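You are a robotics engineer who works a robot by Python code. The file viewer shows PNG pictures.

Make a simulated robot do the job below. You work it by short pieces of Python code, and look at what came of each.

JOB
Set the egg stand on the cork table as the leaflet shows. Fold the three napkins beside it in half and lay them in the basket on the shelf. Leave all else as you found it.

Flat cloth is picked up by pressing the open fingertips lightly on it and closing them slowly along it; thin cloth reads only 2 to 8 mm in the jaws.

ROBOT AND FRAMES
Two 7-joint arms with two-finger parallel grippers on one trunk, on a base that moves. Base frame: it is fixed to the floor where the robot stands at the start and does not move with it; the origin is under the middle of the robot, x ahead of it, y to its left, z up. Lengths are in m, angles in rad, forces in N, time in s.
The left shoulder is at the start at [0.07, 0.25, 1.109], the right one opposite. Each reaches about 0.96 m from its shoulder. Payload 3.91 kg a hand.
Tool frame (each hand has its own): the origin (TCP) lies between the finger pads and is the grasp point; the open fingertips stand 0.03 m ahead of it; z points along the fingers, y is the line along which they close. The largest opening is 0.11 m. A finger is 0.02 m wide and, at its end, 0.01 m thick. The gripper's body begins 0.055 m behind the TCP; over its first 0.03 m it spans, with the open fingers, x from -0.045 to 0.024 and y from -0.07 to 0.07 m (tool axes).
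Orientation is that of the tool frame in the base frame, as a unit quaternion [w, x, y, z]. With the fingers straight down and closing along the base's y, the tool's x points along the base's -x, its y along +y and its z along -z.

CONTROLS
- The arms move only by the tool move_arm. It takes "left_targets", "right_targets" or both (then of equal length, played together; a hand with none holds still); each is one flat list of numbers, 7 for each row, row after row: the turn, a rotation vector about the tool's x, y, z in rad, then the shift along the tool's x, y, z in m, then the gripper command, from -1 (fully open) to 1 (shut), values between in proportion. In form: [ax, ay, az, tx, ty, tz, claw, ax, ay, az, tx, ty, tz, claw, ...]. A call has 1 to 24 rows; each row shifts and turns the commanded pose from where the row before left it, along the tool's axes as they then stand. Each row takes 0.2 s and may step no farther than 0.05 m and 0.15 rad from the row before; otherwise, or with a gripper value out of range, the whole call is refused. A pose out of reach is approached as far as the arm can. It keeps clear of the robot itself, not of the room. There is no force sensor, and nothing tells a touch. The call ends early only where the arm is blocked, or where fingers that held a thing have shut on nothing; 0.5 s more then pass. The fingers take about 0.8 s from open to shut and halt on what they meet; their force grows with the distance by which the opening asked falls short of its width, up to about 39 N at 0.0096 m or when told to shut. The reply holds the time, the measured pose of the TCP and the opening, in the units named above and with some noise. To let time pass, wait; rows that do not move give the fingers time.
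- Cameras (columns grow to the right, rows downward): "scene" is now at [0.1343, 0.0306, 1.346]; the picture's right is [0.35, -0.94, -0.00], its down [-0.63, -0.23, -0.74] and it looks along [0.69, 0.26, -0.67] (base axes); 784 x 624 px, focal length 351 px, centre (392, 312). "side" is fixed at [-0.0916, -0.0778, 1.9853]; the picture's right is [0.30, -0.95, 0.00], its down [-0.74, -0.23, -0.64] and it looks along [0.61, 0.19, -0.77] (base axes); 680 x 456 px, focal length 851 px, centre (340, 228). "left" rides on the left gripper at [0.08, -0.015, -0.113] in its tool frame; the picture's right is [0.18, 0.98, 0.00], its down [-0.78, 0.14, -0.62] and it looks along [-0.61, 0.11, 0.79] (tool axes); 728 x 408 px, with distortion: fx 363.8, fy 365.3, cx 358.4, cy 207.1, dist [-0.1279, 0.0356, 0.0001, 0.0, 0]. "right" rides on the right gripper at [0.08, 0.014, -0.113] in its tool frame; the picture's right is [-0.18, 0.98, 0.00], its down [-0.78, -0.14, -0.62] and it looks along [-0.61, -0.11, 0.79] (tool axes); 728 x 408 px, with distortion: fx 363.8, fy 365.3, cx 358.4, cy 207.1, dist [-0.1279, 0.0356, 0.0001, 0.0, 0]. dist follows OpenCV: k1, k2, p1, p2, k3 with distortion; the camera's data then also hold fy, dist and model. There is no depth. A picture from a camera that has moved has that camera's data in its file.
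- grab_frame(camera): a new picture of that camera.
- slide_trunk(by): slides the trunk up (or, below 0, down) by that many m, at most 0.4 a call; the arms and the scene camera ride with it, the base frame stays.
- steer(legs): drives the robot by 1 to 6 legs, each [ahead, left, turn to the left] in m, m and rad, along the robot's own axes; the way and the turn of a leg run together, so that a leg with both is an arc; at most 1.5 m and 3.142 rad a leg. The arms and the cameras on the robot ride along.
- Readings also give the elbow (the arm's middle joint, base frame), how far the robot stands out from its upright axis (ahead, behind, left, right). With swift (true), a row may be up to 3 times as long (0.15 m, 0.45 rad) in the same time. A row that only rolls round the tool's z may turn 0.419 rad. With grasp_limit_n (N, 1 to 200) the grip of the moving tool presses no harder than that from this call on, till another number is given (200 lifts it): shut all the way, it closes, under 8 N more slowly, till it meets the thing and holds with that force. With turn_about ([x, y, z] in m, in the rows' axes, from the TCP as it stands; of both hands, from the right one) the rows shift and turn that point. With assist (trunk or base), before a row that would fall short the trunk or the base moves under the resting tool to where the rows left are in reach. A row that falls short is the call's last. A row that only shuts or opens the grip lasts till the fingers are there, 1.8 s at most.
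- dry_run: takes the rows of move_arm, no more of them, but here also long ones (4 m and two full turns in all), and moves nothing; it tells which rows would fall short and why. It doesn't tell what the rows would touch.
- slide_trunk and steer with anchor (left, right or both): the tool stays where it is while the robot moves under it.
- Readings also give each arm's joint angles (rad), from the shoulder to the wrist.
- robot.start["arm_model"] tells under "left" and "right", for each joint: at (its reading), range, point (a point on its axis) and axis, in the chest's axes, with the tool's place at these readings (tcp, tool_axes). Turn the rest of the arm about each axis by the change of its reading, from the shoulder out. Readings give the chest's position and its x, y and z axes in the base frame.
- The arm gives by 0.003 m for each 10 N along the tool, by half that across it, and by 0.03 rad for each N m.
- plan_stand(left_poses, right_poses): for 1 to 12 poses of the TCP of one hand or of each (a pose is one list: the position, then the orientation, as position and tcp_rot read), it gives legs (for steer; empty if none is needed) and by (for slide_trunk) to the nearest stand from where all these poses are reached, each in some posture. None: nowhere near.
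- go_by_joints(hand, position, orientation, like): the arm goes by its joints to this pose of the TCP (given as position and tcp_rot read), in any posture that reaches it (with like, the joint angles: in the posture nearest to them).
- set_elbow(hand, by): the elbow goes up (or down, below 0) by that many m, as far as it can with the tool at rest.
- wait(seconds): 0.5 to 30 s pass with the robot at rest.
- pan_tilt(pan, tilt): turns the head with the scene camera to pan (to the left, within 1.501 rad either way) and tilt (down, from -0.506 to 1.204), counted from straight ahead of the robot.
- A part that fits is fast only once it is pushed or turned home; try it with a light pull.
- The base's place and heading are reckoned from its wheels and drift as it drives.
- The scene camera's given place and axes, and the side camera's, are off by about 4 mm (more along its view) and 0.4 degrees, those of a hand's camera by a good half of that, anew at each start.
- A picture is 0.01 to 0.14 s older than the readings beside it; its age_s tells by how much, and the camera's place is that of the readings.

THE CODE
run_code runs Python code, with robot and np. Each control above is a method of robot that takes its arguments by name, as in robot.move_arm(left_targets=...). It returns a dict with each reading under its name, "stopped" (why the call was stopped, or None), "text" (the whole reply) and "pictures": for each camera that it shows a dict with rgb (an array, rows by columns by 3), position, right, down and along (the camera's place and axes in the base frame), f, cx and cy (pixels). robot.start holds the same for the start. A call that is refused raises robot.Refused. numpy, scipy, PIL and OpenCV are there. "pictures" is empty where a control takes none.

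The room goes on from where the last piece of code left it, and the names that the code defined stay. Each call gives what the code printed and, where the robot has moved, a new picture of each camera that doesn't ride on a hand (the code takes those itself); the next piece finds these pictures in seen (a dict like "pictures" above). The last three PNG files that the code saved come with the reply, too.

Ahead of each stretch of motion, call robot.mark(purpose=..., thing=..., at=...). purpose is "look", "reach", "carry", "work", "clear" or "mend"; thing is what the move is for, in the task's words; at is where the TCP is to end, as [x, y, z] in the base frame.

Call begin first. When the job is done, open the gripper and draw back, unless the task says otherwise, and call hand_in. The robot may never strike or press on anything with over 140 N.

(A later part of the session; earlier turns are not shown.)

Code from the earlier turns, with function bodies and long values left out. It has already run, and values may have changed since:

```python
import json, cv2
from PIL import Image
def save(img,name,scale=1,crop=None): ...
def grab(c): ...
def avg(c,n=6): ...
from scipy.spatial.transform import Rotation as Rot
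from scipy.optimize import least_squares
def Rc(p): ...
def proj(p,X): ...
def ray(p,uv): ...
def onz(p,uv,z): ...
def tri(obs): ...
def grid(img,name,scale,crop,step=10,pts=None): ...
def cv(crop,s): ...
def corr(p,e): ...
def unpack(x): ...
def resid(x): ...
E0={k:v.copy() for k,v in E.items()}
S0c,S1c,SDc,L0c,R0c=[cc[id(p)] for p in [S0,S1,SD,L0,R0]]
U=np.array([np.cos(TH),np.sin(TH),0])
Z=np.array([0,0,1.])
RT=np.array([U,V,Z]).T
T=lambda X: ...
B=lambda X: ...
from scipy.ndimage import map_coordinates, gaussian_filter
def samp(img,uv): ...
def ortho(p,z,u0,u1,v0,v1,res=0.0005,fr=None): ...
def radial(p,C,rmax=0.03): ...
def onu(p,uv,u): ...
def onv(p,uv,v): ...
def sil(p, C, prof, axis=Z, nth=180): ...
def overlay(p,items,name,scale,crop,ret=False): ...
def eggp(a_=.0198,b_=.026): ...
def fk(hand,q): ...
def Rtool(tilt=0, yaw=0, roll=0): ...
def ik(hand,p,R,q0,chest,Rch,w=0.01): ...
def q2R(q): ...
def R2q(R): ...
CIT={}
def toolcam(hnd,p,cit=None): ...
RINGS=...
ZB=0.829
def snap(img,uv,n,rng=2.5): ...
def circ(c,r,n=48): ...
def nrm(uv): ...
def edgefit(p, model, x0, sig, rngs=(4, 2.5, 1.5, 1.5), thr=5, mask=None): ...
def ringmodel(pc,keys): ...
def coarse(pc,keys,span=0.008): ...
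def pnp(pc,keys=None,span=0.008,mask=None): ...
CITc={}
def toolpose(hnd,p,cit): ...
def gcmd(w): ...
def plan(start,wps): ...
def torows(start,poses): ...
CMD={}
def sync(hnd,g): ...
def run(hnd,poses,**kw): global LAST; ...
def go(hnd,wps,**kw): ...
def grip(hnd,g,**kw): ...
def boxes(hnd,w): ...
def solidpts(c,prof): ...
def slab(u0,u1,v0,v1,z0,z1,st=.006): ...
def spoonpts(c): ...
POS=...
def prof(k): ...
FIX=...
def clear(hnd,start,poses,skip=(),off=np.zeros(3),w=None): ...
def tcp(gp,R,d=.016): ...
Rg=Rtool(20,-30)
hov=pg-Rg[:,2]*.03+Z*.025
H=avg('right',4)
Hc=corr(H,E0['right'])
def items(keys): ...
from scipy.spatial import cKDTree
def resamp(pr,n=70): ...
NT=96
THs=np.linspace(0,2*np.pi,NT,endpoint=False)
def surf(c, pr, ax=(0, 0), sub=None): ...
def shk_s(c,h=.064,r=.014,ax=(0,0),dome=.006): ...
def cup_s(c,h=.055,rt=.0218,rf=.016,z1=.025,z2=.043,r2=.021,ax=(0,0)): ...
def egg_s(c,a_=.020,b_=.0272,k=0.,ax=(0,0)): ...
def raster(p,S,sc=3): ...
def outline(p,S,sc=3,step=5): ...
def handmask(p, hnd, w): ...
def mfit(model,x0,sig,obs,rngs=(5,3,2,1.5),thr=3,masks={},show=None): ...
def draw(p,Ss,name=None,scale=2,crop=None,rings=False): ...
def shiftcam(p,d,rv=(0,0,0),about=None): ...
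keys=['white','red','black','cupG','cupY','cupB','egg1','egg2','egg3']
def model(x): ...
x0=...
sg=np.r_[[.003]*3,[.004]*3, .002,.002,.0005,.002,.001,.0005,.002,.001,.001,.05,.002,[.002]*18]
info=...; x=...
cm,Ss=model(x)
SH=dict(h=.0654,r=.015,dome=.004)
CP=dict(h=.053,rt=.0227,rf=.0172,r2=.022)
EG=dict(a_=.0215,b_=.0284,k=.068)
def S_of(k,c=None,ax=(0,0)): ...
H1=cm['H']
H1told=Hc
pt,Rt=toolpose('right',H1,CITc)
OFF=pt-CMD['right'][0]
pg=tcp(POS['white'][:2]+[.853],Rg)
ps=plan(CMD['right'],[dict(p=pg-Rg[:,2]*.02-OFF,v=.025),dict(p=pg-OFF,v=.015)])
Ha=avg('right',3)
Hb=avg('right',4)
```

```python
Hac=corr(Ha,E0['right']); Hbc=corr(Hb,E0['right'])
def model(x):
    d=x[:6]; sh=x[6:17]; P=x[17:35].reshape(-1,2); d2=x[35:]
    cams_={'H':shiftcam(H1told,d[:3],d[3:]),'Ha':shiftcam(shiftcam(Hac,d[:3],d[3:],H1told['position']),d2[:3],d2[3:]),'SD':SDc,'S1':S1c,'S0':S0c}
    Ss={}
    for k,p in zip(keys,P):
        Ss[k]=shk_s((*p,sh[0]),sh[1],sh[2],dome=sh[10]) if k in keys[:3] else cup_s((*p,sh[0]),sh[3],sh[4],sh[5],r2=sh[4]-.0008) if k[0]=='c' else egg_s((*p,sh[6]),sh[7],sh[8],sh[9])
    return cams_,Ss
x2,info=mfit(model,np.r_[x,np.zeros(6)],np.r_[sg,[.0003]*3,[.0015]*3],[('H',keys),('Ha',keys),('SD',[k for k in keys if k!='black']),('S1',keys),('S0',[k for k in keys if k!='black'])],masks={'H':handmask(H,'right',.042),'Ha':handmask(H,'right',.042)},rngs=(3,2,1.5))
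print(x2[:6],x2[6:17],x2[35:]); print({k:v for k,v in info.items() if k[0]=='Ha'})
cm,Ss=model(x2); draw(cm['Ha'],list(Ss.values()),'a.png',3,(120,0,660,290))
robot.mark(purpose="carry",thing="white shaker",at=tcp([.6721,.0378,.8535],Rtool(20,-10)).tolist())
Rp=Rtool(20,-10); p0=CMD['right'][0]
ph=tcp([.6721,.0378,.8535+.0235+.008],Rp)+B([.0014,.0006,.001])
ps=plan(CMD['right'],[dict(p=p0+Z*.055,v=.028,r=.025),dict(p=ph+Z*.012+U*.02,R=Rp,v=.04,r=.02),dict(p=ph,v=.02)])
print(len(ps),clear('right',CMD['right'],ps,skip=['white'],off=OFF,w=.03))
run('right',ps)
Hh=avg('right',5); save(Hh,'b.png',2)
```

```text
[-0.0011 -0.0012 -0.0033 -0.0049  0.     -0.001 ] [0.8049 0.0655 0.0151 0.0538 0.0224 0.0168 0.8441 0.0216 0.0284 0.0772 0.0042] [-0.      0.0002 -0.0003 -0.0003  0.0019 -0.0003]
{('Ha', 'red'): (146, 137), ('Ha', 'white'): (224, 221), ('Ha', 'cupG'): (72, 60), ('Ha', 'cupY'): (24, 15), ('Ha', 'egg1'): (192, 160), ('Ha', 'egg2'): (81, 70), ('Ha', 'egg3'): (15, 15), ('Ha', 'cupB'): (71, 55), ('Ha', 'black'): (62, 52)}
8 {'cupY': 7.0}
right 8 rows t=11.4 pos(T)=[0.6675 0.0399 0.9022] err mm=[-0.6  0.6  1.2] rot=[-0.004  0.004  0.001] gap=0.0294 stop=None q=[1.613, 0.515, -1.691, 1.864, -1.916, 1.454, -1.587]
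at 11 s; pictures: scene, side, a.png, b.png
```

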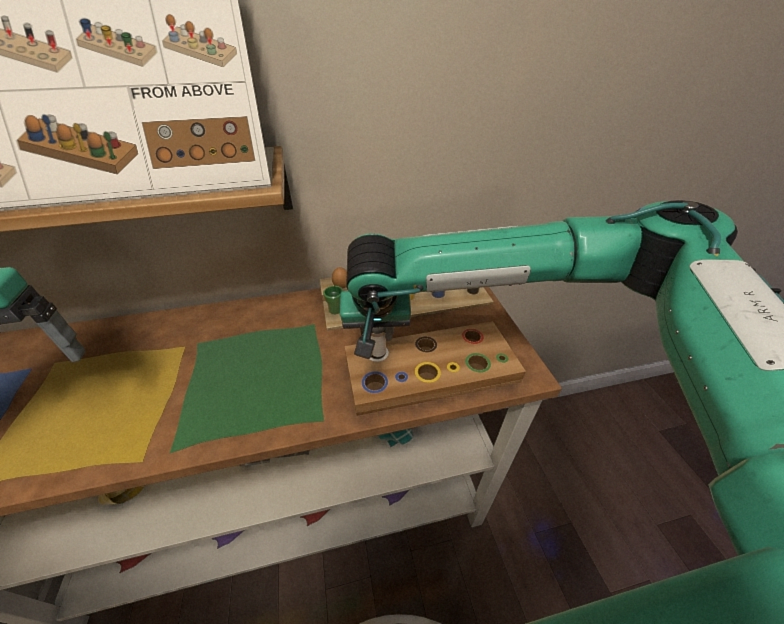

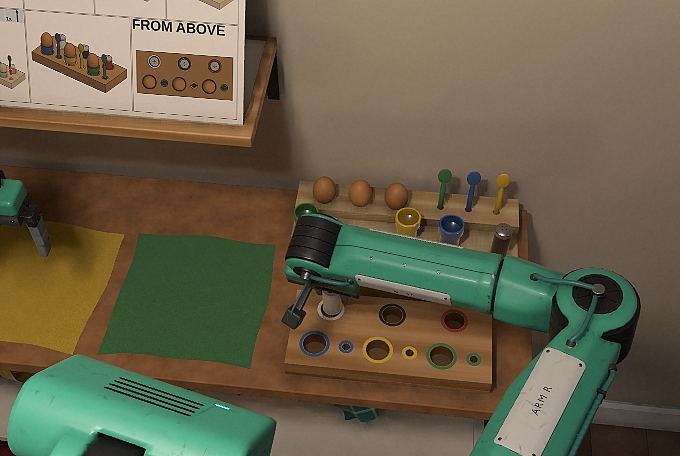

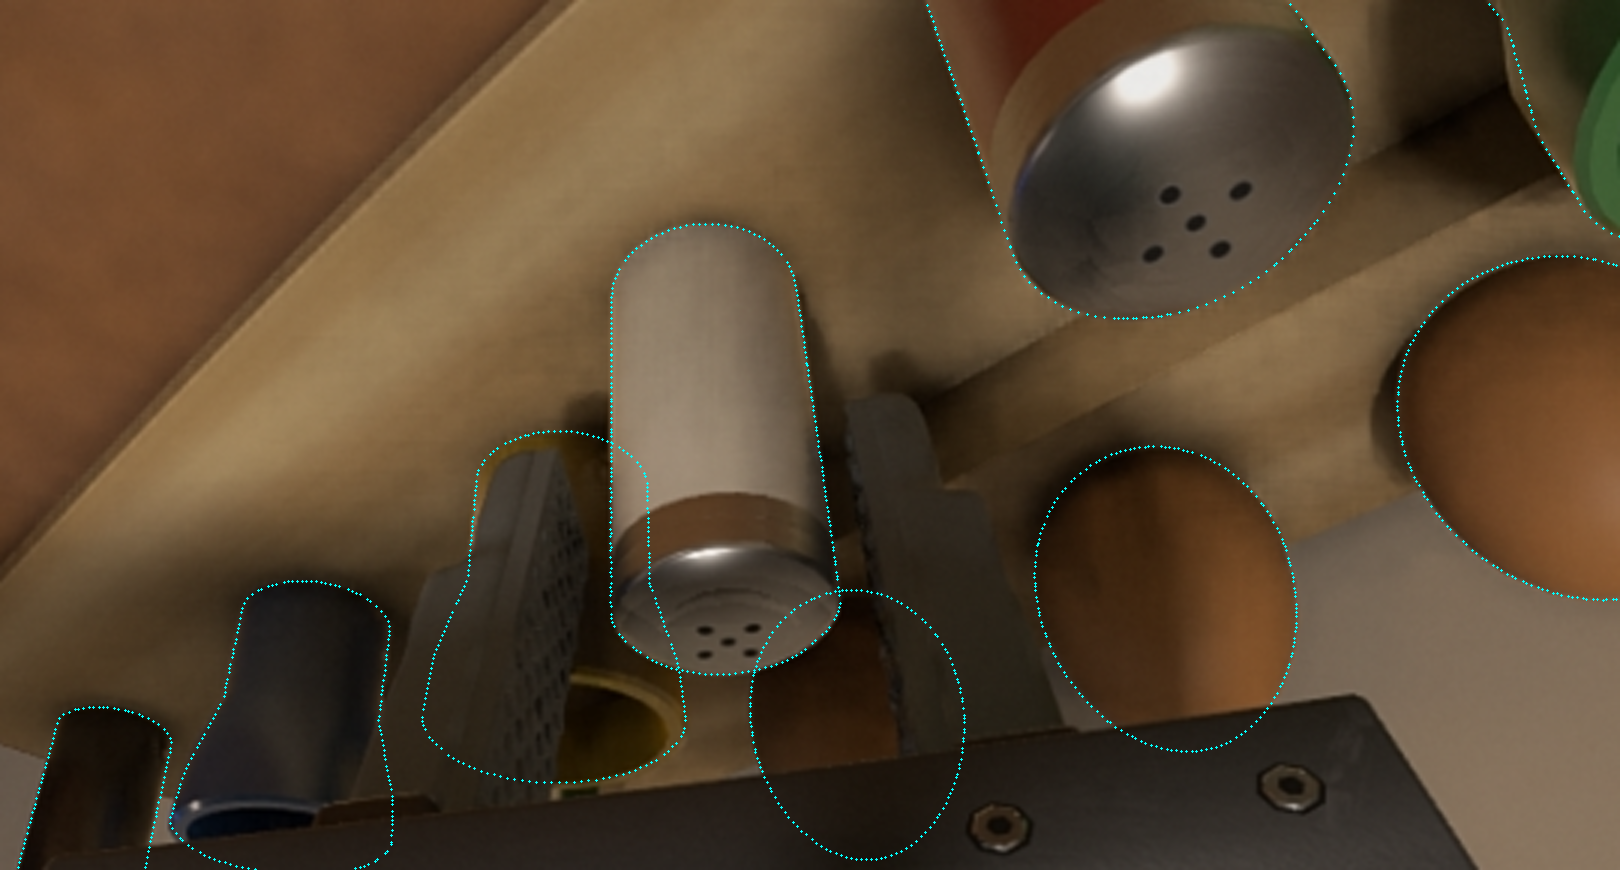

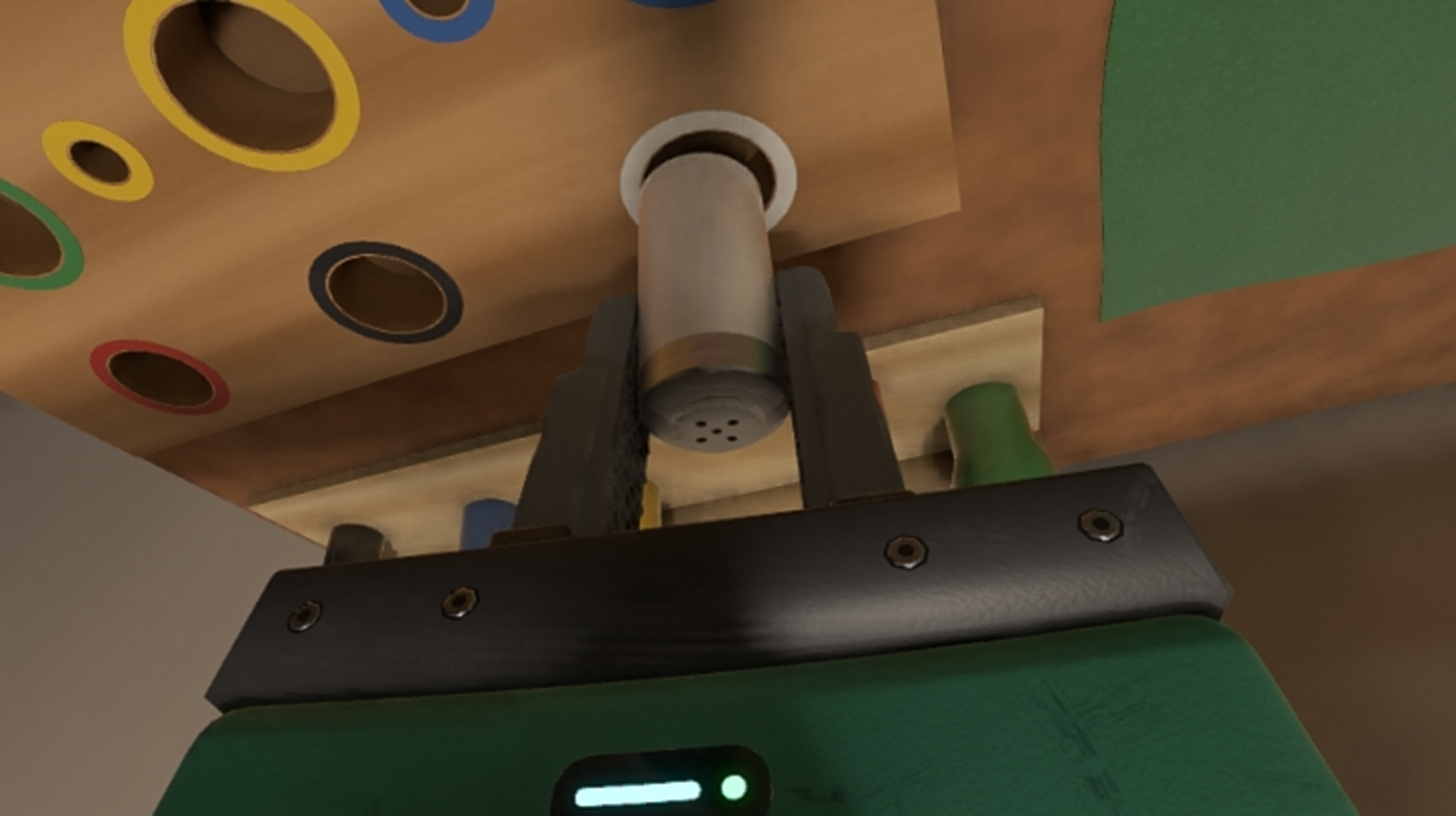

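```python
sh=x2[6:17]; SH=dict(h=sh[1],r=sh[2],dome=sh[10]); CP=dict(h=sh[3],rt=sh[4],rf=sh[5],r2=sh[4]-.0008); EG=dict(a_=sh[7],b_=sh[8],k=sh[9])
for k,p in zip(keys,x2[17:35].reshape(-1,2)): POS[k]=[p[0],p[1],sh[6] if k[0]=='e' else .805]
def fitpart(pc,k,c0,sg=(.002,.002,.002,.02,.02),ax0=(0,0),w=None,rngs=(6,3,2,1.5),extra=None):
    mk=handmask(pc,'right',w) if w is not None else np.zeros(pc['rgb'].shape[:2],bool)
    if extra is not None: mk=mk|extra
    x,info=mfit(lambda x:({'H':pc},{k:S_of(k,x[:3],x[3:5])}),np.r_[c0,ax0],sg,[('H',[k])],masks={'H':mk},rngs=rngs)
    return x,info
def tocam(pc,x):
    ax=Rot.from_rotvec([-x[4],x[3],0]).apply([0,0,1]); return (B(x[:3])-pc['position'])@Rc(pc), B(ax)@Rc(pc)
def fromcam(pc,cc_):
    a_=T(Rc(pc)@cc_[1]); return np.r_[T(pc['position']+Rc(pc)@cc_[0]),a_[0]/a_[2],a_[1]/a_[2]]
Hbt=shiftcam(shiftcam(Hbc,x2[:3],x2[3:6],H1told['position']),x2[35:38],x2[38:])
xb,info=fitpart(Hbt,'white',POS['white'],sg=(.002,.002,.0002,.01,.01),w=.031); print('at grasp',xb,info)
inh=tocam(Hbt,xb)
Hhc=corr(Hh,E0['right']); mk=handmask(Hh,'right',.031)|(cv2.dilate(raster(Hbt,S_of('white',xb[:3],xb[3:]),1)[0],np.ones((7,7),np.uint8))>0)
def mfun(mk): return lambda uv:~mk[np.clip(uv[:,1].round().astype(int),0,mk.shape[0]-1),np.clip(uv[:,0].round().astype(int),0,mk.shape[1]-1)]
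Hp,e,info=pnp(Hhc,mask=mfun(mk),span=.005); print('cam',T(Hp['position']-Hhc['position']),T(Rc(Hhc)@e[3:]),{k:v for k,v in info.items() if k!='pts'})
xp=fromcam(Hp,inh); print('predicted',xp)
xh,info=fitpart(Hp,'white',xp[:3],sg=(.001,.001,.001,.02,.02),ax0=xp[3:],w=.031,rngs=(3,2,1.5)); print('fitted',xh,info,'ring',RINGS['rW'])
pt,Rt=toolpose('right',Hp,CITc); print('part in tool',(B(xh[:3])+Z*.048-pt)@Rt)
draw(Hp,[S_of('white',xh[:3],xh[3:])],'a.png',3,(0,0,520,260),rings=True)
```

```text
at grasp [ 0.8389 -0.0254  0.8058 -0.0053  0.0233] {('H', 'white'): (129, 129)}
cam [-0.0027 -0.0009 -0.0041] [-0.002  -0.0029 -0.0044] {'n': 217, 'N': 360, 'inl': 216, 'med': 0.12}
predicted [ 0.6703  0.0358  0.8358 -0.014   0.0178]
fitted [ 0.6702  0.0359  0.8359 -0.018   0.0177] {('H', 'white'): (126, 120)} ring (0.6721, 0.0378, 0.0222)
part in tool [-0.0005 -0.0015  0.0153]
at 11 s; pictures: a.png
```

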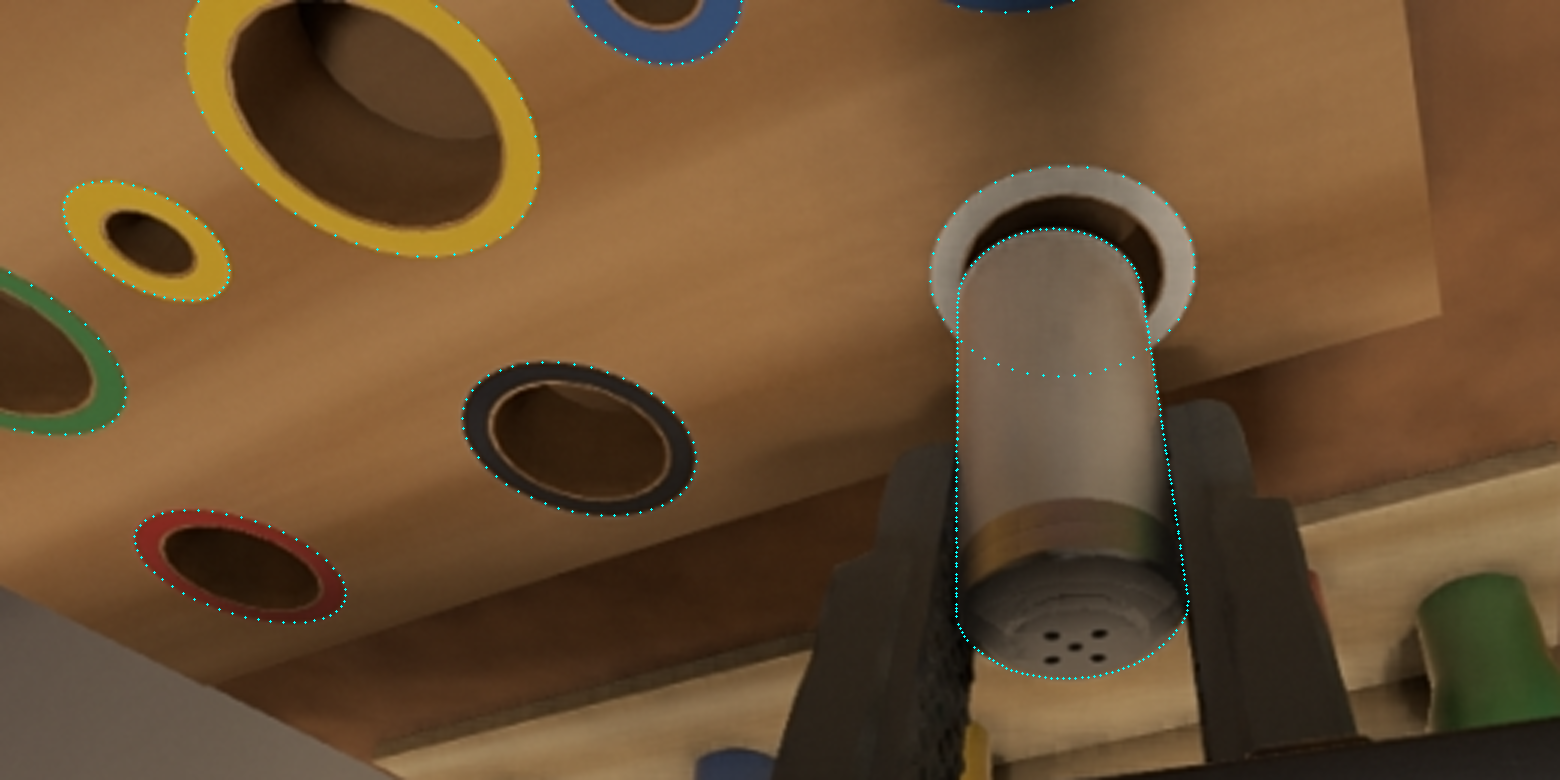

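```python
t_,R_=CITc['right']; CITc['right']=(t_+np.array([0,.0013,0]),R_)
DCAM=np.r_[T(Hp['position']-Hhc['position']),T(Rc(Hhc)@e[3:])]
def measure(k,inh,w,name='a.png',keys_=None,sg=(.001,.001,.001,.02,.02),sink=False,extra=None):
    global DCAM
    Hh=avg('right',4); Hhc=corr(Hh,E0['right']); Hg=shiftcam(Hhc,DCAM[:3],DCAM[3:]); xp=fromcam(Hg,inh)
    mk=handmask(Hh,'right',w)|(cv2.dilate(raster(Hg,S_of(k,xp[:3],xp[3:]),1)[0],np.ones((7,7),np.uint8))>0)
    for k2,v in POS.items():
        if k2!=k and v[0]<.72 and not k2.startswith('sp'): mk|=cv2.dilate(raster(Hg,S_of(k2)[(np.linspace(0,1,len(S_of(k2)))>.3) if k2[0]!='e' else slice(None)],1)[0],np.ones((5,5),np.uint8))>0
    Hp,e,info=pnp(Hg,keys_,mask=mfun(mk),span=.004)
    DCAM=np.r_[T(Hp['position']-Hhc['position']),T(Rot.from_matrix(Rc(Hp)@Rc(Hhc).T).as_rotvec())]
    xp=fromcam(Hp,inh); xh,i2=fitpart(Hp,k,xp[:3],sg=sg,ax0=xp[3:],w=w,rngs=(5,3,2,1.5),extra=extra)
    print('dcam',DCAM,'rings',info['inl'],'/',info['n'],'| pred',xp,'fit',xh,i2)
    draw(Hp,[S_of(k,xh[:3],xh[3:])],name,3,(100,0,620,280),rings=True)
    return Hp,xh
def aligned(xh,tgt,lean=True):
    # commanded pose that brings the part's reference point to tgt (table axes), upright
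    p,R,g=CMD['right']; f=B(xh[:3]); Rr=Rot.from_rotvec(B([xh[4],-xh[3],0]) if lean else [0,0,0]).as_matrix()
    return Rr@(p-f)+B(tgt),Rr@R
p1,R1=aligned(xh,[.6721,.0378,.8305])
go('right',[dict(p=p1,R=R1,v=.01)])
Hp,xh=measure('white',tocam(Hp,xh),.031)
```

```text
right 1 rows t=12.0 pos(T)=[0.6699 0.0411 0.8968] err mm=[-1.2  1.   1. ] rot=[-0.     0.001  0.   ] gap=0.0294 stop=None q=[1.599, 0.517, -1.688, 1.848, -1.908, 1.435, -1.599]
dcam [-0.0026 -0.001  -0.0038 -0.0019 -0.0028 -0.0046] rings 220 / 221 | pred [ 0.672   0.0381  0.8303 -0.0022 -0.0031] fit [ 0.6678  0.039   0.8292  0.1577 -0.0426] {('H', 'white'): (128, 99)}
at 12 s; pictures: scene, side, a.png
```

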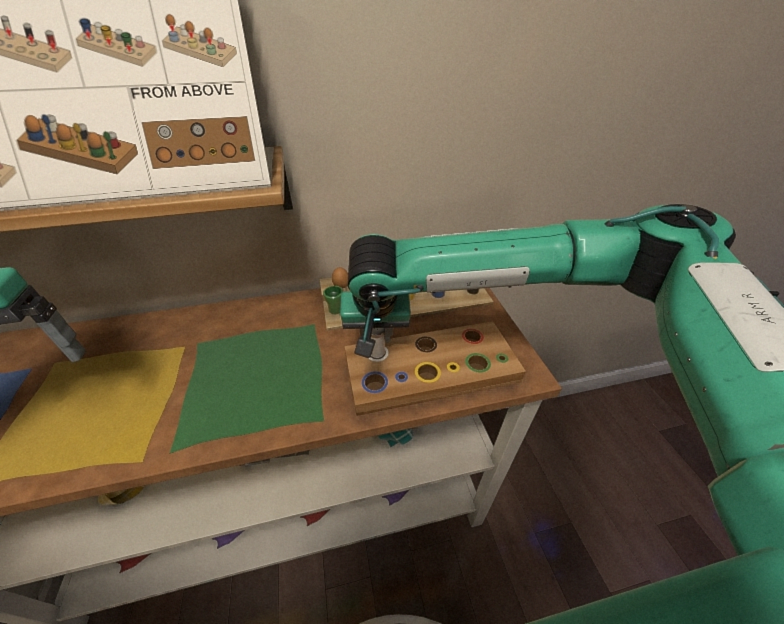

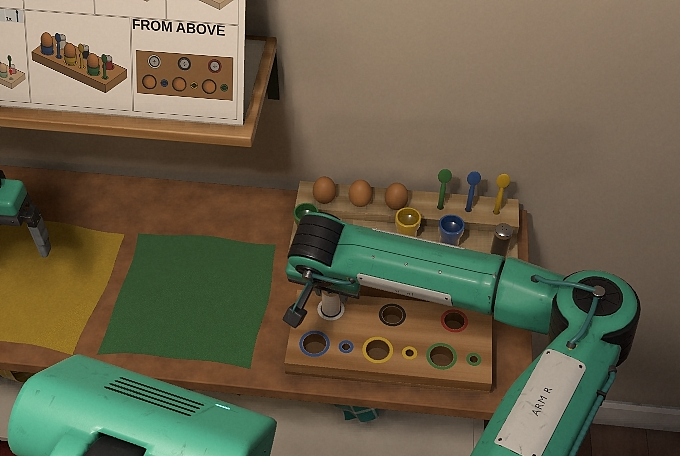

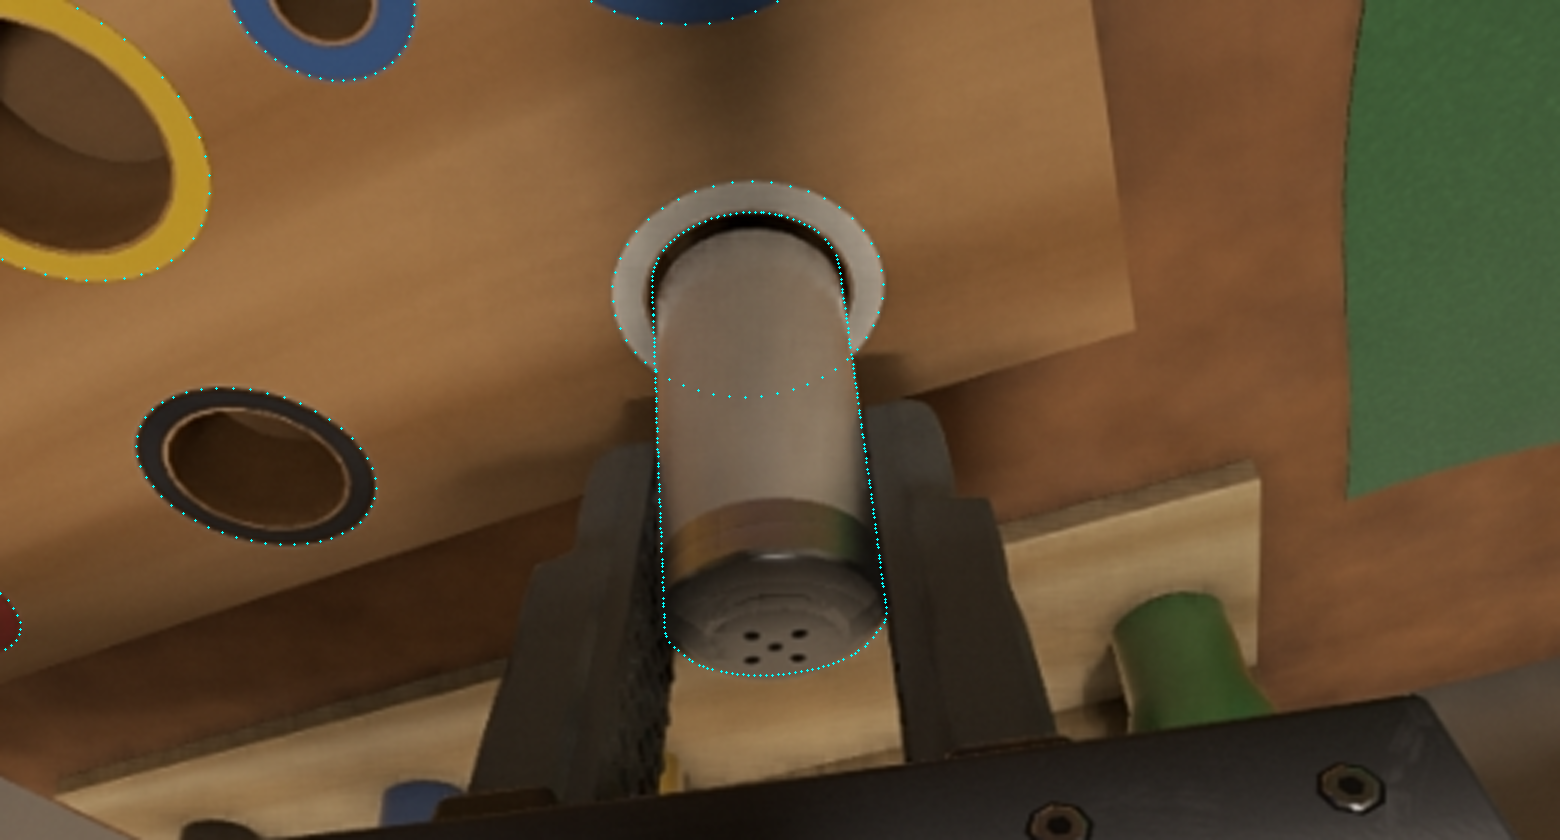

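```python
import inspect
def measure(k,inh,w,name='a.png',keys_=None,sg=(.001,.001,.001,.02,.02),rngs=(2.5,2,1.5),extra=None):
    global DCAM
    Hh=avg('right',4); Hhc=corr(Hh,E0['right']); Hg=shiftcam(Hhc,DCAM[:3],DCAM[3:]); xp=fromcam(Hg,inh)
    mk=handmask(Hh,'right',w)|(cv2.dilate(raster(Hg,S_of(k,xp[:3],xp[3:]),1)[0],np.ones((7,7),np.uint8))>0)
    for k2,v in POS.items():
        if k2!=k and v[0]<.72 and not k2.startswith('sp'):
            S=S_of(k2); S=S[S[:,0,2]>ZB]; mk|=cv2.dilate(raster(Hg,S,1)[0],np.ones((5,5),np.uint8))>0
    Hp,e,info=pnp(Hg,keys_,mask=mfun(mk),span=.004)
    DCAM=np.r_[T(Hp['position']-Hhc['position']),T(Rot.from_matrix(Rc(Hp)@Rc(Hhc).T).as_rotvec())]
    xp=fromcam(Hp,inh); xh,i2=fitpart(Hp,k,xp[:3],sg=sg,ax0=xp[3:],w=w,rngs=rngs,extra=extra)
    print('dcam',DCAM,'rings',info['inl'],'/',info['n'],'| pred',xp,'fit',xh,i2)
    draw(Hp,[S_of(k,xh[:3],xh[3:])],name,3,(100,0,620,280),rings=True)
    return Hp,xh
p0=CMD['right'][0]+B([0,-.0002,0])
run('right',[(p0-Z*d,CMD['right'][1],1) for d in(.004,.011,.019,.0245,.027)])
Hp,xh=measure('white',inh,.031,sg=(.001,.001,.002,.01,.01))
```

```text
right 5 rows t=13.2 pos(T)=[0.6699 0.0406 0.8732] err mm=[-1.3  0.7  4.4] rot=[-0.001 -0.005  0.   ] gap=0.0294 stop=None q=[1.566, 0.515, -1.709, 1.841, -1.953, 1.407, -1.588]
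dcam [-0.0025 -0.001  -0.0044 -0.0029 -0.0015 -0.0047] rings 211 / 214 | pred [ 0.6723  0.0373  0.8063 -0.0034 -0.0004] fit [ 0.6726  0.0373  0.8061 -0.0047 -0.006 ] {('H', 'white'): (63, 54)}
at 13 s; pictures: scene, side, a.png
```

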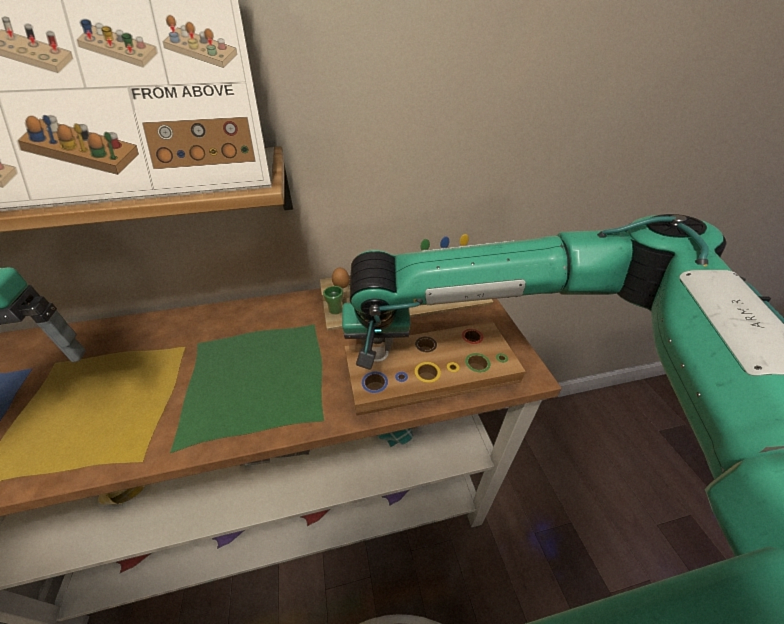

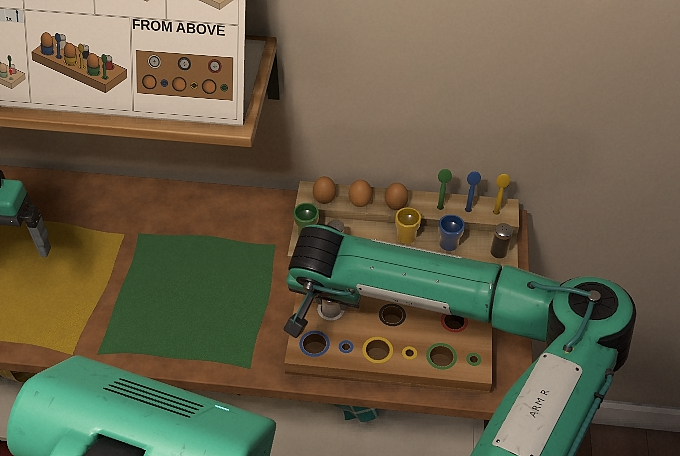

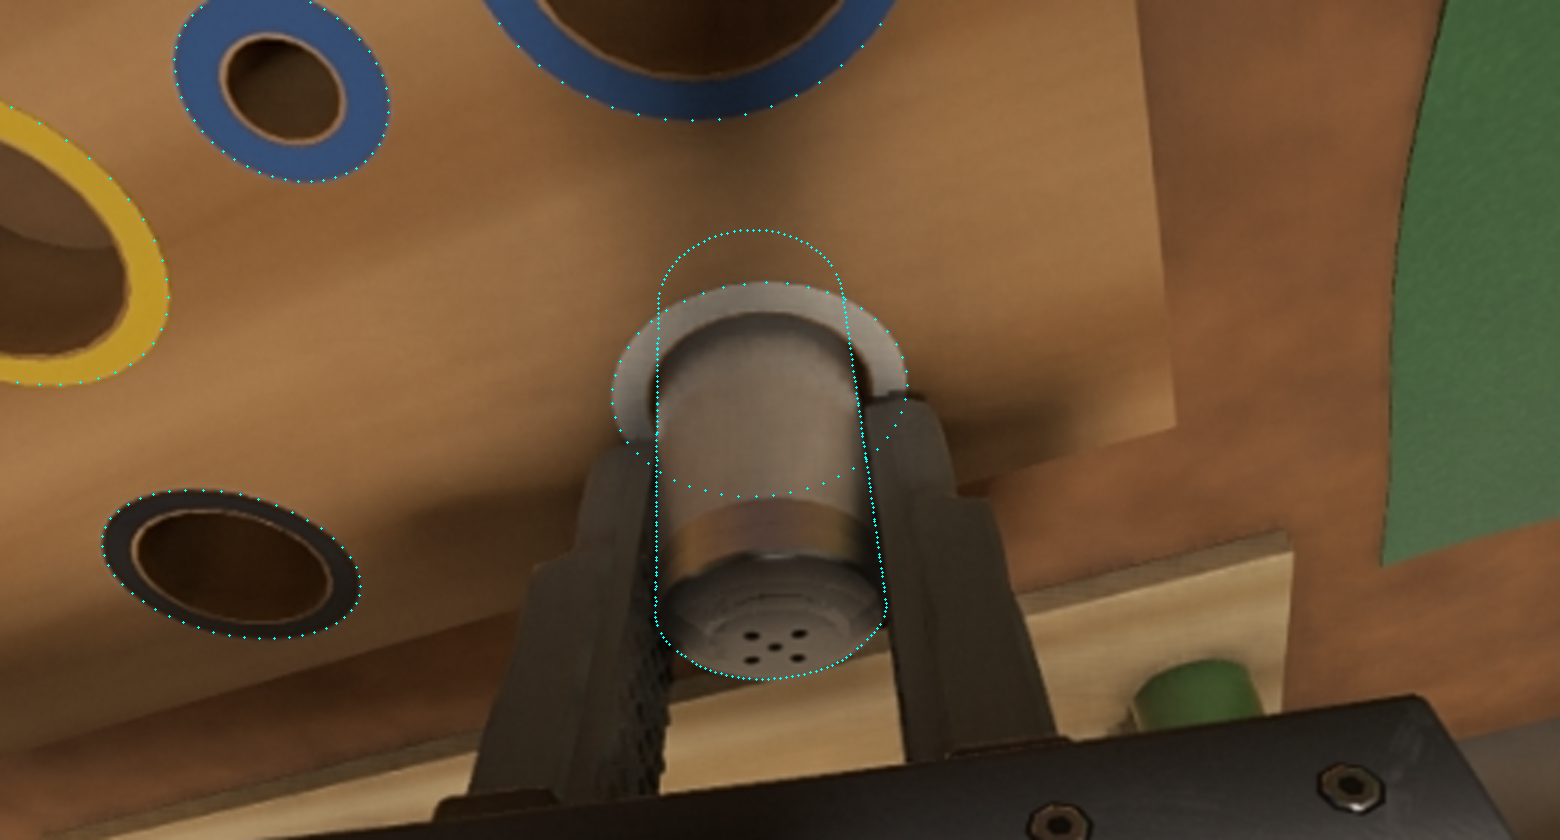

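```python
def doff():
    # true minus commanded TCP position, from the last camera registration
    p=corr(avg('right',2),E0['right']); return toolpose('right',shiftcam(p,DCAM[:3],DCAM[3:]),CITc)[0]-CMD['right'][0]
OFF=B([-.0025,-.0012,-.003])
def heldclear(k,inh_tool,start,poses,skip=()):
    obs={n:FIX[n] for n in('wall','shelf')}; obs.update({n:(spoonpts(v) if n.startswith('sp') else solidpts(v,prof(n))) for n,v in POS.items() if n!=k and n not in skip})
    tr=cKDTree(inh_tool); res={}; prev=start
    for ps in poses:
        for t in(.25,.5,.75,1):
            p=prev[0]+(ps[0]-prev[0])*t+OFF
            for n,P in obs.items(): res[n]=min(res.get(n,1),tr.query((P-p)@ps[1],distance_upper_bound=.05)[0].min())
        prev=ps
    return {n:round(float(v)*1000,1) for n,v in res.items() if v<.025}
def release(thing,w,up=.0025):
    p,R,_=CMD['right']; robot.mark(purpose="clear",thing=thing,at=(p+Z*.05).tolist())
    return [(p+Z*up*.6,R,gcmd(w)),(p+Z*up,R,gcmd(w))]
def to_hover(k,thing,R,zg,w,pre,wrel,vias,d=.016,back=.03,up=.025):
    global GR
    pg=tcp(list(POS[k][:2])+[zg],R,d); hov=pg-R[:,2]*back+Z*up-OFF; GR=dict(k=k,R=R,zg=zg,w=w,d=d,thing=thing)
    if pre: run('right',pre)
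    robot.mark(purpose="reach",thing=thing,at=(pg-OFF).tolist())
    ps=plan(CMD['right'],vias+[dict(p=hov,R=R,g=gcmd(w))]); cl=clear('right',CMD['right'],ps,off=OFF); print(len(ps),cl)
    assert min(list(cl.values())+[99])>2.5
    run('right',ps); return look_tray(k,w)
def look_tray(k,w,name='a.png'):
    global DTRAY
    H=avg('right',4); Hc=corr(H,E0['right']); ks=[n for n,v in POS.items() if v[0]>.75 and not n.startswith('sp')]
    vis=[n for n in ks if (lambda uv:-20<uv[0]<748 and -30<uv[1]<280)(proj(Hc,B(POS[n])+Z*(0 if n[0]=='e' else .03))[0])]
    def model(x): return {'H':shiftcam(Hc,x[:3],x[3:6])},{n:S_of(n,np.array(POS[n])+(np.r_[x[6:8],0] if n==k else 0)) for n in vis}
    x,info=mfit(model,np.r_[DTRAY,0,0],[.002]*3+[.003]*3+[.0007]*2,[('H',vis)],masks={'H':handmask(H,'right',w)})
    DTRAY=x[:6]; cm,Ss=model(x); POS[k]=list(np.array(POS[k])+np.r_[x[6:8],0])
    GR['off']=toolpose('right',cm['H'],CITc)[0]-CMD['right'][0]; GR['cam']=Hc['position']
    print('dtray',x,'off',T(GR['off']),{n[1]:v for n,v in info.items()}); draw(cm['H'],list(Ss.values()),name,2,(0,0,728,300))
DTRAY=x2[:6].copy()
pre=release("white shaker",.044); POS['white']=[.6721,.0378,.806]
p0=pre[-1][0]
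to_hover('red',"red shaker",Rtool(20,10),.853,.044,pre,.044,[dict(p=p0+Z*.055+U*.005,v=.028,r=.025)])
```

```text
right 2 rows t=14.0 pos(T)=[0.6696 0.0406 0.8717] err mm=[-1.6  0.7  0.4] rot=[-0.002  0.003  0.002] gap=0.0445 stop=None q=[1.564, 0.513, -1.709, 1.84, -1.946, 1.408, -1.592]
6 {'board': 11.8, 'white': 5.9}
right 6 rows t=15.6 pos(T)=[0.8022 0.0459 0.925 ] err mm=[-1.1  0.3  0.8] rot=[ 0.004  0.004 -0.001] gap=0.0445 stop=None q=[1.62, 0.41, -1.646, 1.401, -1.777, 1.285, -2.285]
dtray [-0.0002 -0.0052 -0.0003  0.0085  0.0131 -0.0017  0.0015 -0.0004] off [-0.0019 -0.006  -0.0014] {'red': (155, 120), 'cupG': (89, 64), 'cupY': (125, 79), 'egg2': (57, 56), 'egg1': (61, 37), 'egg3': (52, 50), 'cupB': (137, 65)}
at 16 s; pictures: scene, side, a.png
```

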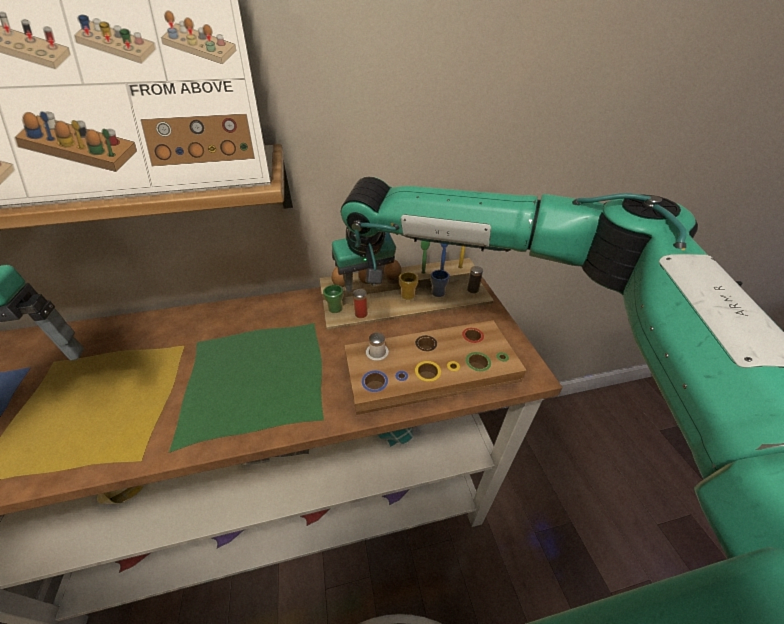

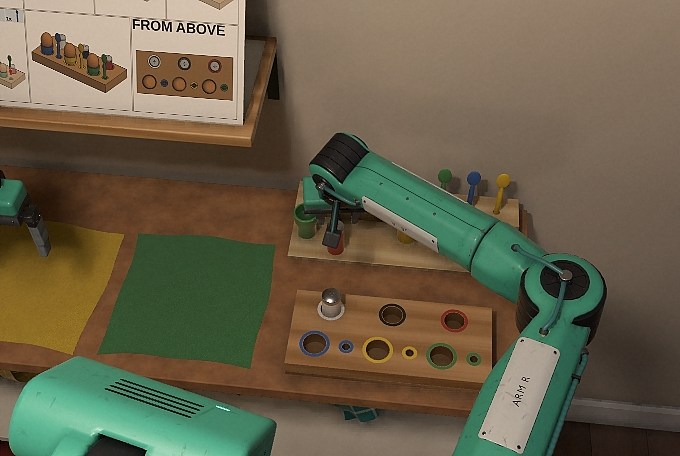

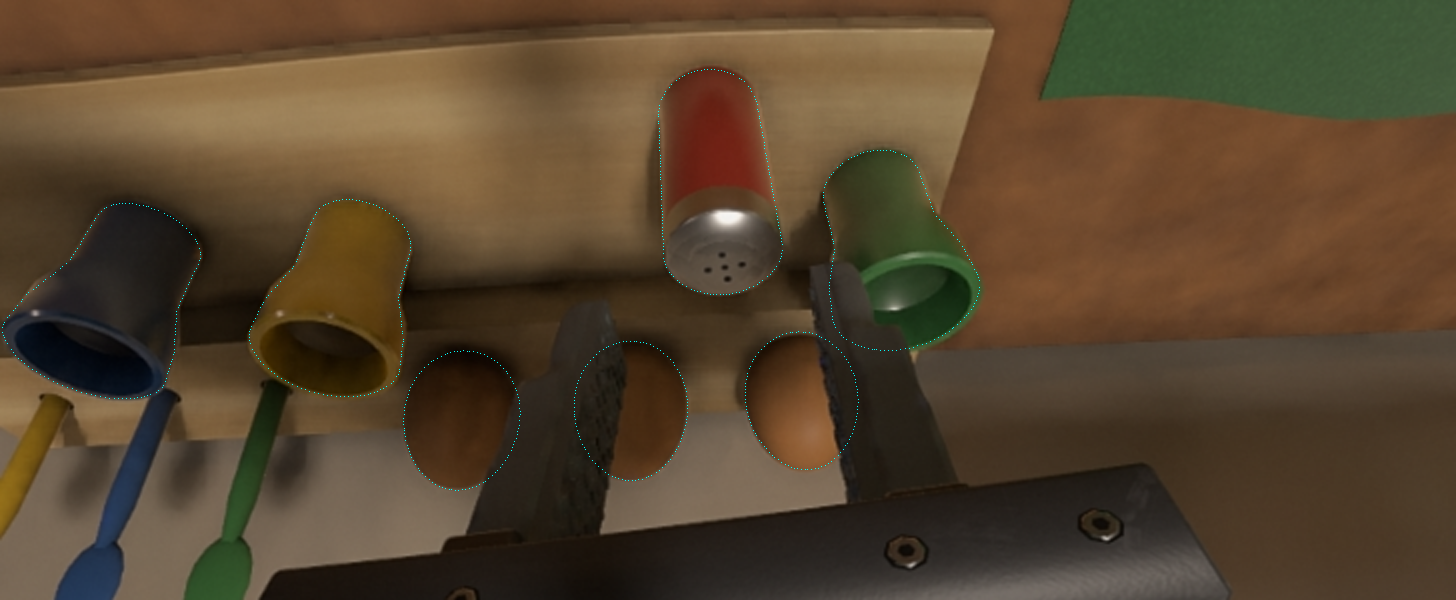

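```python
Hr=avg('right',4); Hrc=corr(Hr,E0['right'])
def cup_s(c,h=.054,rt=.0226,rf=.017,z1=.025,z2=.043,r2=.022,r15=None,ax=(0,0)):
    r15=(rf+r2)/2 if r15 is None else r15
    return surf(c,[(0,rf-.001),(.001,rf),(z1,rf),((z1+z2)/2,r15),(z2,r2),(h-.001,rt),(h,rt-.0008)],ax,[1,22,9,9,10,1])
def model(x):
    d=x[:6]; sh=x[6:17]; P=x[17:35].reshape(-1,2); d2=x[35:41]; d3=x[41:47]; cu=x[47:]
    cams_={'H':shiftcam(H1told,d[:3],d[3:]),'Ha':shiftcam(shiftcam(Hac,d[:3],d[3:],H1told['position']),d2[:3],d2[3:]),'Hr':shiftcam(Hrc,d3[:3],d3[3:]),'SD':SDc,'S1':S1c,'S0':S0c}
    Ss={}
    for k,p in zip(keys,P):
        Ss[k]=shk_s((*p,sh[0]),sh[1],sh[2],dome=sh[10]) if k in keys[:3] else cup_s((*p,sh[0]),sh[3],sh[4],sh[5],*cu) if k[0]=='c' else egg_s((*p,sh[6]),sh[7],sh[8],sh[9])
    return cams_,Ss
x3,info=mfit(model,np.r_[x2,-.001,-.003,-.003,0,0,-.002,.025,.043,.022,.0195],np.r_[sg,[.0003]*3,[.0015]*3,[.003]*3,[.004]*3,.003,.003,.001,.001],[('H',keys),('Ha',keys),('Hr',[k for k in keys if k not in('white','black')]),('SD',[k for k in keys if k!='black']),('S1',keys),('S0',[k for k in keys if k!='black'])],masks={'H':handmask(H,'right',.042),'Ha':handmask(H,'right',.042),'Hr':handmask(H,'right',.044)},rngs=(5,3,2,1.5))
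print(x3[:6],x3[6:17],x3[35:41],x3[41:47],x3[47:]); print(dict(zip(keys,np.round(x3[17:35].reshape(-1,2),4).tolist()))); print({k:v for k,v in info.items() if k[0][0]=='H'})
cm,Ss=model(x3); draw(cm['Hr'],[v for k,v in Ss.items() if k!='white'],'a.png',3,(0,0,540,290))
print(T(toolpose('right',cm['Hr'],CITc)[0]-CMD['right'][0]))
```

```text
[-0.0011 -0.001  -0.0036 -0.0052 -0.0013 -0.0026] [0.8051 0.0654 0.015  0.0542 0.0225 0.0171 0.8444 0.0215 0.0283 0.0782 0.0042] [ 0.      0.0002 -0.0002  0.0001  0.0018 -0.0006] [-0.0019 -0.0032 -0.0032  0.0003  0.0012 -0.0042] [0.0272 0.0373 0.0216 0.0198]
{'white': [0.8403, -0.0236], 'red': [0.8164, 0.0472], 'black': [0.8426, -0.2398], 'cupG': [0.8487, 0.1027], 'cupY': [0.8581, -0.0751], 'cupB': [0.8509, -0.1509], 'egg1': [0.9178, 0.0795], 'egg2': [0.9178, 0.014], 'egg3': [0.9178, -0.0512]}
{('H', 'red'): (60, 52), ('H', 'white'): (173, 167), ('H', 'cupG'): (46, 45), ('H', 'egg1'): (154, 152), ('H', 'egg2'): (125, 120), ('H', 'cupY'): (68, 56), ('H', 'egg3'): (55, 53), ('H', 'cupB'): (88, 74), ('H', 'black'): (121, 97), ('Ha', 'red'): (148, 139), ('Ha', 'white'): (224, 221), ('Ha', 'cupG'): (82, 77), ('Ha', 'cupY'): (19, 11), ('Ha', 'egg1'): (194, 163), ('Ha', 'egg2'): (97, 86), ('Ha', 'egg3'): (15, 15), ('Ha', 'cupB'): (68, 39), ('Ha', 'black'): (62, 50), ('Hr', 'red'): (162, 121), ('Hr', 'cupG'): (89, 68), ('Hr', 'cupY'): (133, 117), ('Hr', 'egg2'): (55, 55), ('Hr', 'egg1'): (62, 61), ('Hr', 'egg3'): (52, 52), ('Hr', 'cupB'): (144, 124)}
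[-0.0027 -0.0049 -0.003 ]
at 16 s; pictures: a.png
```

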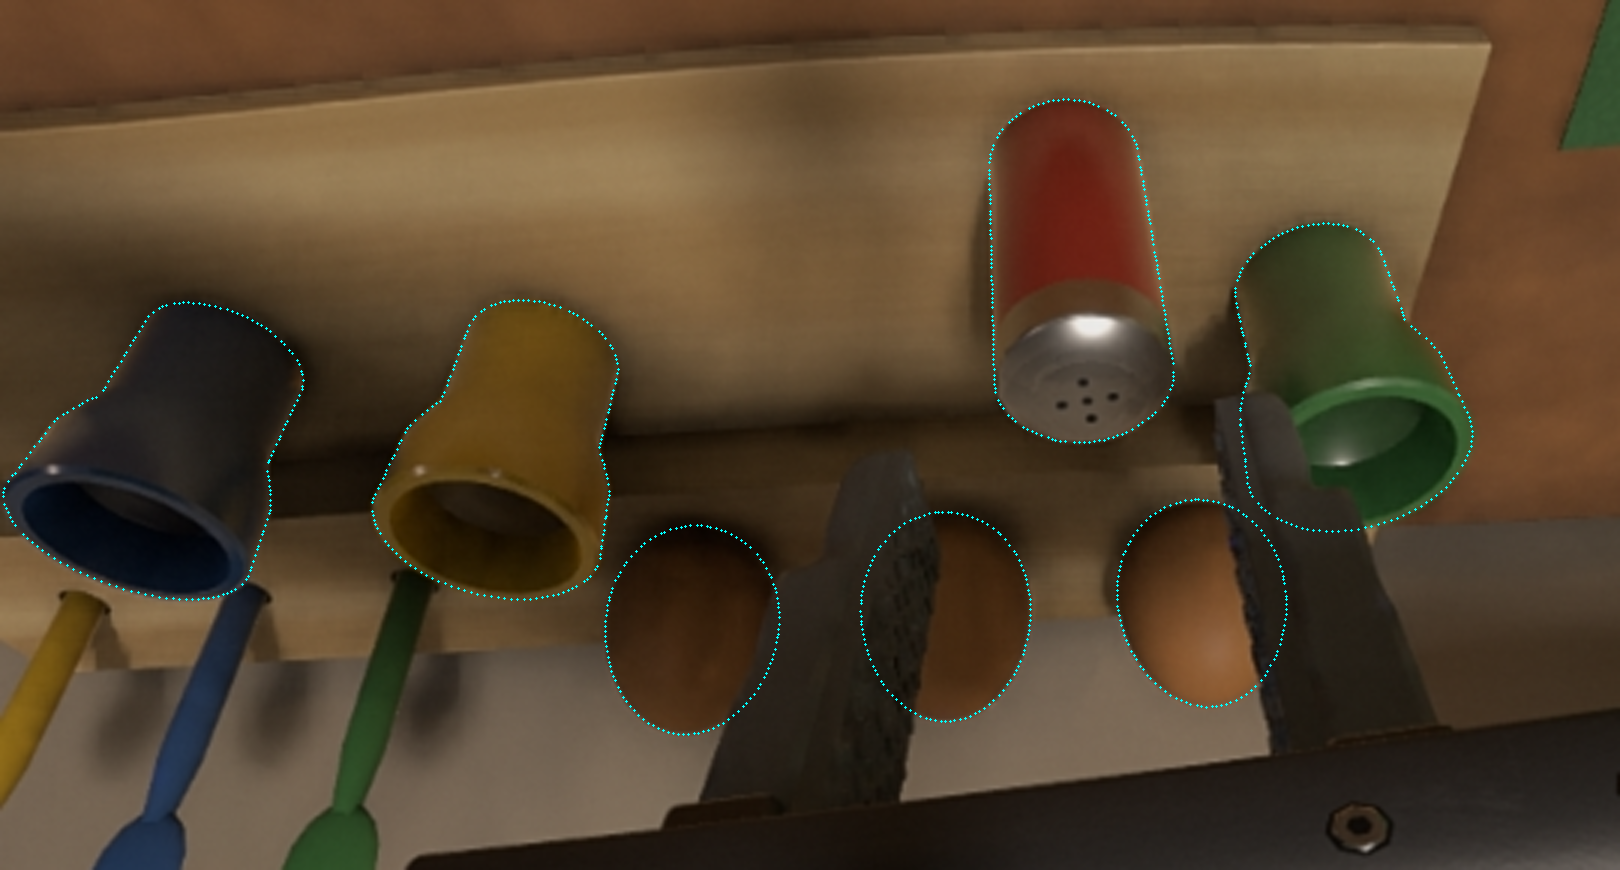

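```python
sh=x3[6:17]; SH=dict(h=sh[1],r=sh[2],dome=sh[10]); CP=dict(h=sh[3],rt=sh[4],rf=sh[5],z1=x3[47],z2=x3[48],r2=x3[49],r15=x3[50]); EG=dict(a_=sh[7],b_=sh[8],k=sh[9])
CUP=[(0,.016),(.001,.017),(.027,.017),(.037,.0216),(.054,.0226)]
for k,p in zip(keys,x3[17:35].reshape(-1,2)):
    if k!='white': POS[k]=[p[0],p[1],sh[6] if k[0]=='e' else .805]
DTRAY=x3[41:47].copy(); GR['off']=toolpose('right',cm['Hr'],CITc)[0]-CMD['right'][0]; GR['cam']=Hrc['position']
def take(force,gap):
    k,R=GR['k'],GR['R']; pg=tcp(list(POS[k][:2])+[GR['zg']],R,GR['d'])-GR['off']
    ps=plan(CMD['right'],[dict(p=pg-R[:,2]*.02,v=.025),dict(p=pg,v=.015)]); cl=clear('right',CMD['right'],ps,off=GR['off']); print(len(ps),cl)
    assert min(list(cl.values())+[99])>2
    run('right',ps); r=grip('right',1,grasp_limit_n=force); g=r['right_finger_gap']
    assert abs(g-gap)<.003,g
    Hb=shiftcam(corr(avg('right',4),E0['right']),DTRAY[:3],DTRAY[3:],GR['cam'])
    xb,info=fitpart(Hb,k,POS[k],sg=(.002,.002,.0003,.01,.01),w=g+.001); print('at grasp',xb,'was',np.array(POS[k]),info)
    GR.update(inh=tocam(Hb,xb),gap=g); pt,Rt=toolpose('right',Hb,CITc)
    GR['pts']=(S_of(k,xb[:3],xb[3:])[::3,::4].reshape(-1,3)-pt)@Rt; GR['ref']=(B(xb[:3])-pt)@Rt; print('ref in tool',GR['ref'])
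    draw(Hb,[S_of(k,xb[:3],xb[3:])],'b.png',2,(150,0,570,290))
def carry(tgt,Rp,lift,vias=None,hover=.008,arrive=(.02,0,.012),skip=(),check=True):
    # tgt: place of the part's reference point when hovering is 0
    k=GR['k']; p0=CMD['right'][0]; ph=B(tgt)+Z*hover-Rp@GR['ref']-OFF
    robot.mark(purpose="carry",thing=GR['thing'],at=(ph-Z*(hover+GR.get('depth',.023))).tolist())
    ps=plan(CMD['right'],[dict(p=p0+B(lift),v=.028,r=.025)]+(vias or [])+[dict(p=ph+B(arrive),R=Rp,v=.042,r=.02),dict(p=ph,v=.02)])
    cl=clear('right',CMD['right'],ps,skip=[k],off=OFF,w=GR['gap']); c2=heldclear(k,GR['pts'],CMD['right'],ps,skip); print(len(ps),cl,'held',c2)
    if check: assert min(list(cl.values())+list(c2.values())+[99])>3
    run('right',ps)
take(15,.03)
carry([*RINGS['rR'][:2],ZB],Rtool(20,-10),(0,0,.055))
Hp,xh=measure('red',GR['inh'],.031)
```

```text
4 {'red': 6.5, 'cupG': 10.6}
right 4 rows t=16.9 pos(T)=[0.8122 0.0516 0.8723] err mm=[-1.5  0.5  1.2] rot=[-0.001  0.002 -0.   ] gap=0.0445 stop=None q=[1.55, 0.375, -1.677, 1.344, -1.829, 1.215, -2.286]
right 1 rows t=18.0 pos(T)=[0.8121 0.0519 0.8721] err mm=[-1.6  0.8  1. ] rot=[ 0.002  0.004 -0.002] gap=0.0294 stop=None q=[1.548, 0.374, -1.676, 1.342, -1.827, 1.215, -2.288]
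at grasp [ 0.8154  0.0483  0.8071 -0.0475 -0.0007] was [0.8164 0.0472 0.805 ] {('H', 'red'): (105, 97)}
ref in tool [0.0159 0.0003 0.0592]
10 {'cupG': 11.4} held {'cupG': 24.6}
right 10 rows t=20.4 pos(T)=[ 0.6685 -0.1622  0.9019] err mm=[-0.8  0.1  0.8] rot=[ 0.001  0.005 -0.   ] gap=0.0294 stop=None q=[1.613, 0.981, -1.695, 1.957, -1.906, 1.344, -1.941]
dcam [-0.0037 -0.0028 -0.0041 -0.0026 -0.0029 -0.0063] rings 73 / 73 | pred [ 0.6697 -0.1677  0.8368 -0.0462  0.0206] fit [ 0.6697 -0.1676  0.8368 -0.0458  0.0182] {('H', 'red'): (123, 120)}
at 20 s; pictures: scene, side, b.png, a.png
```

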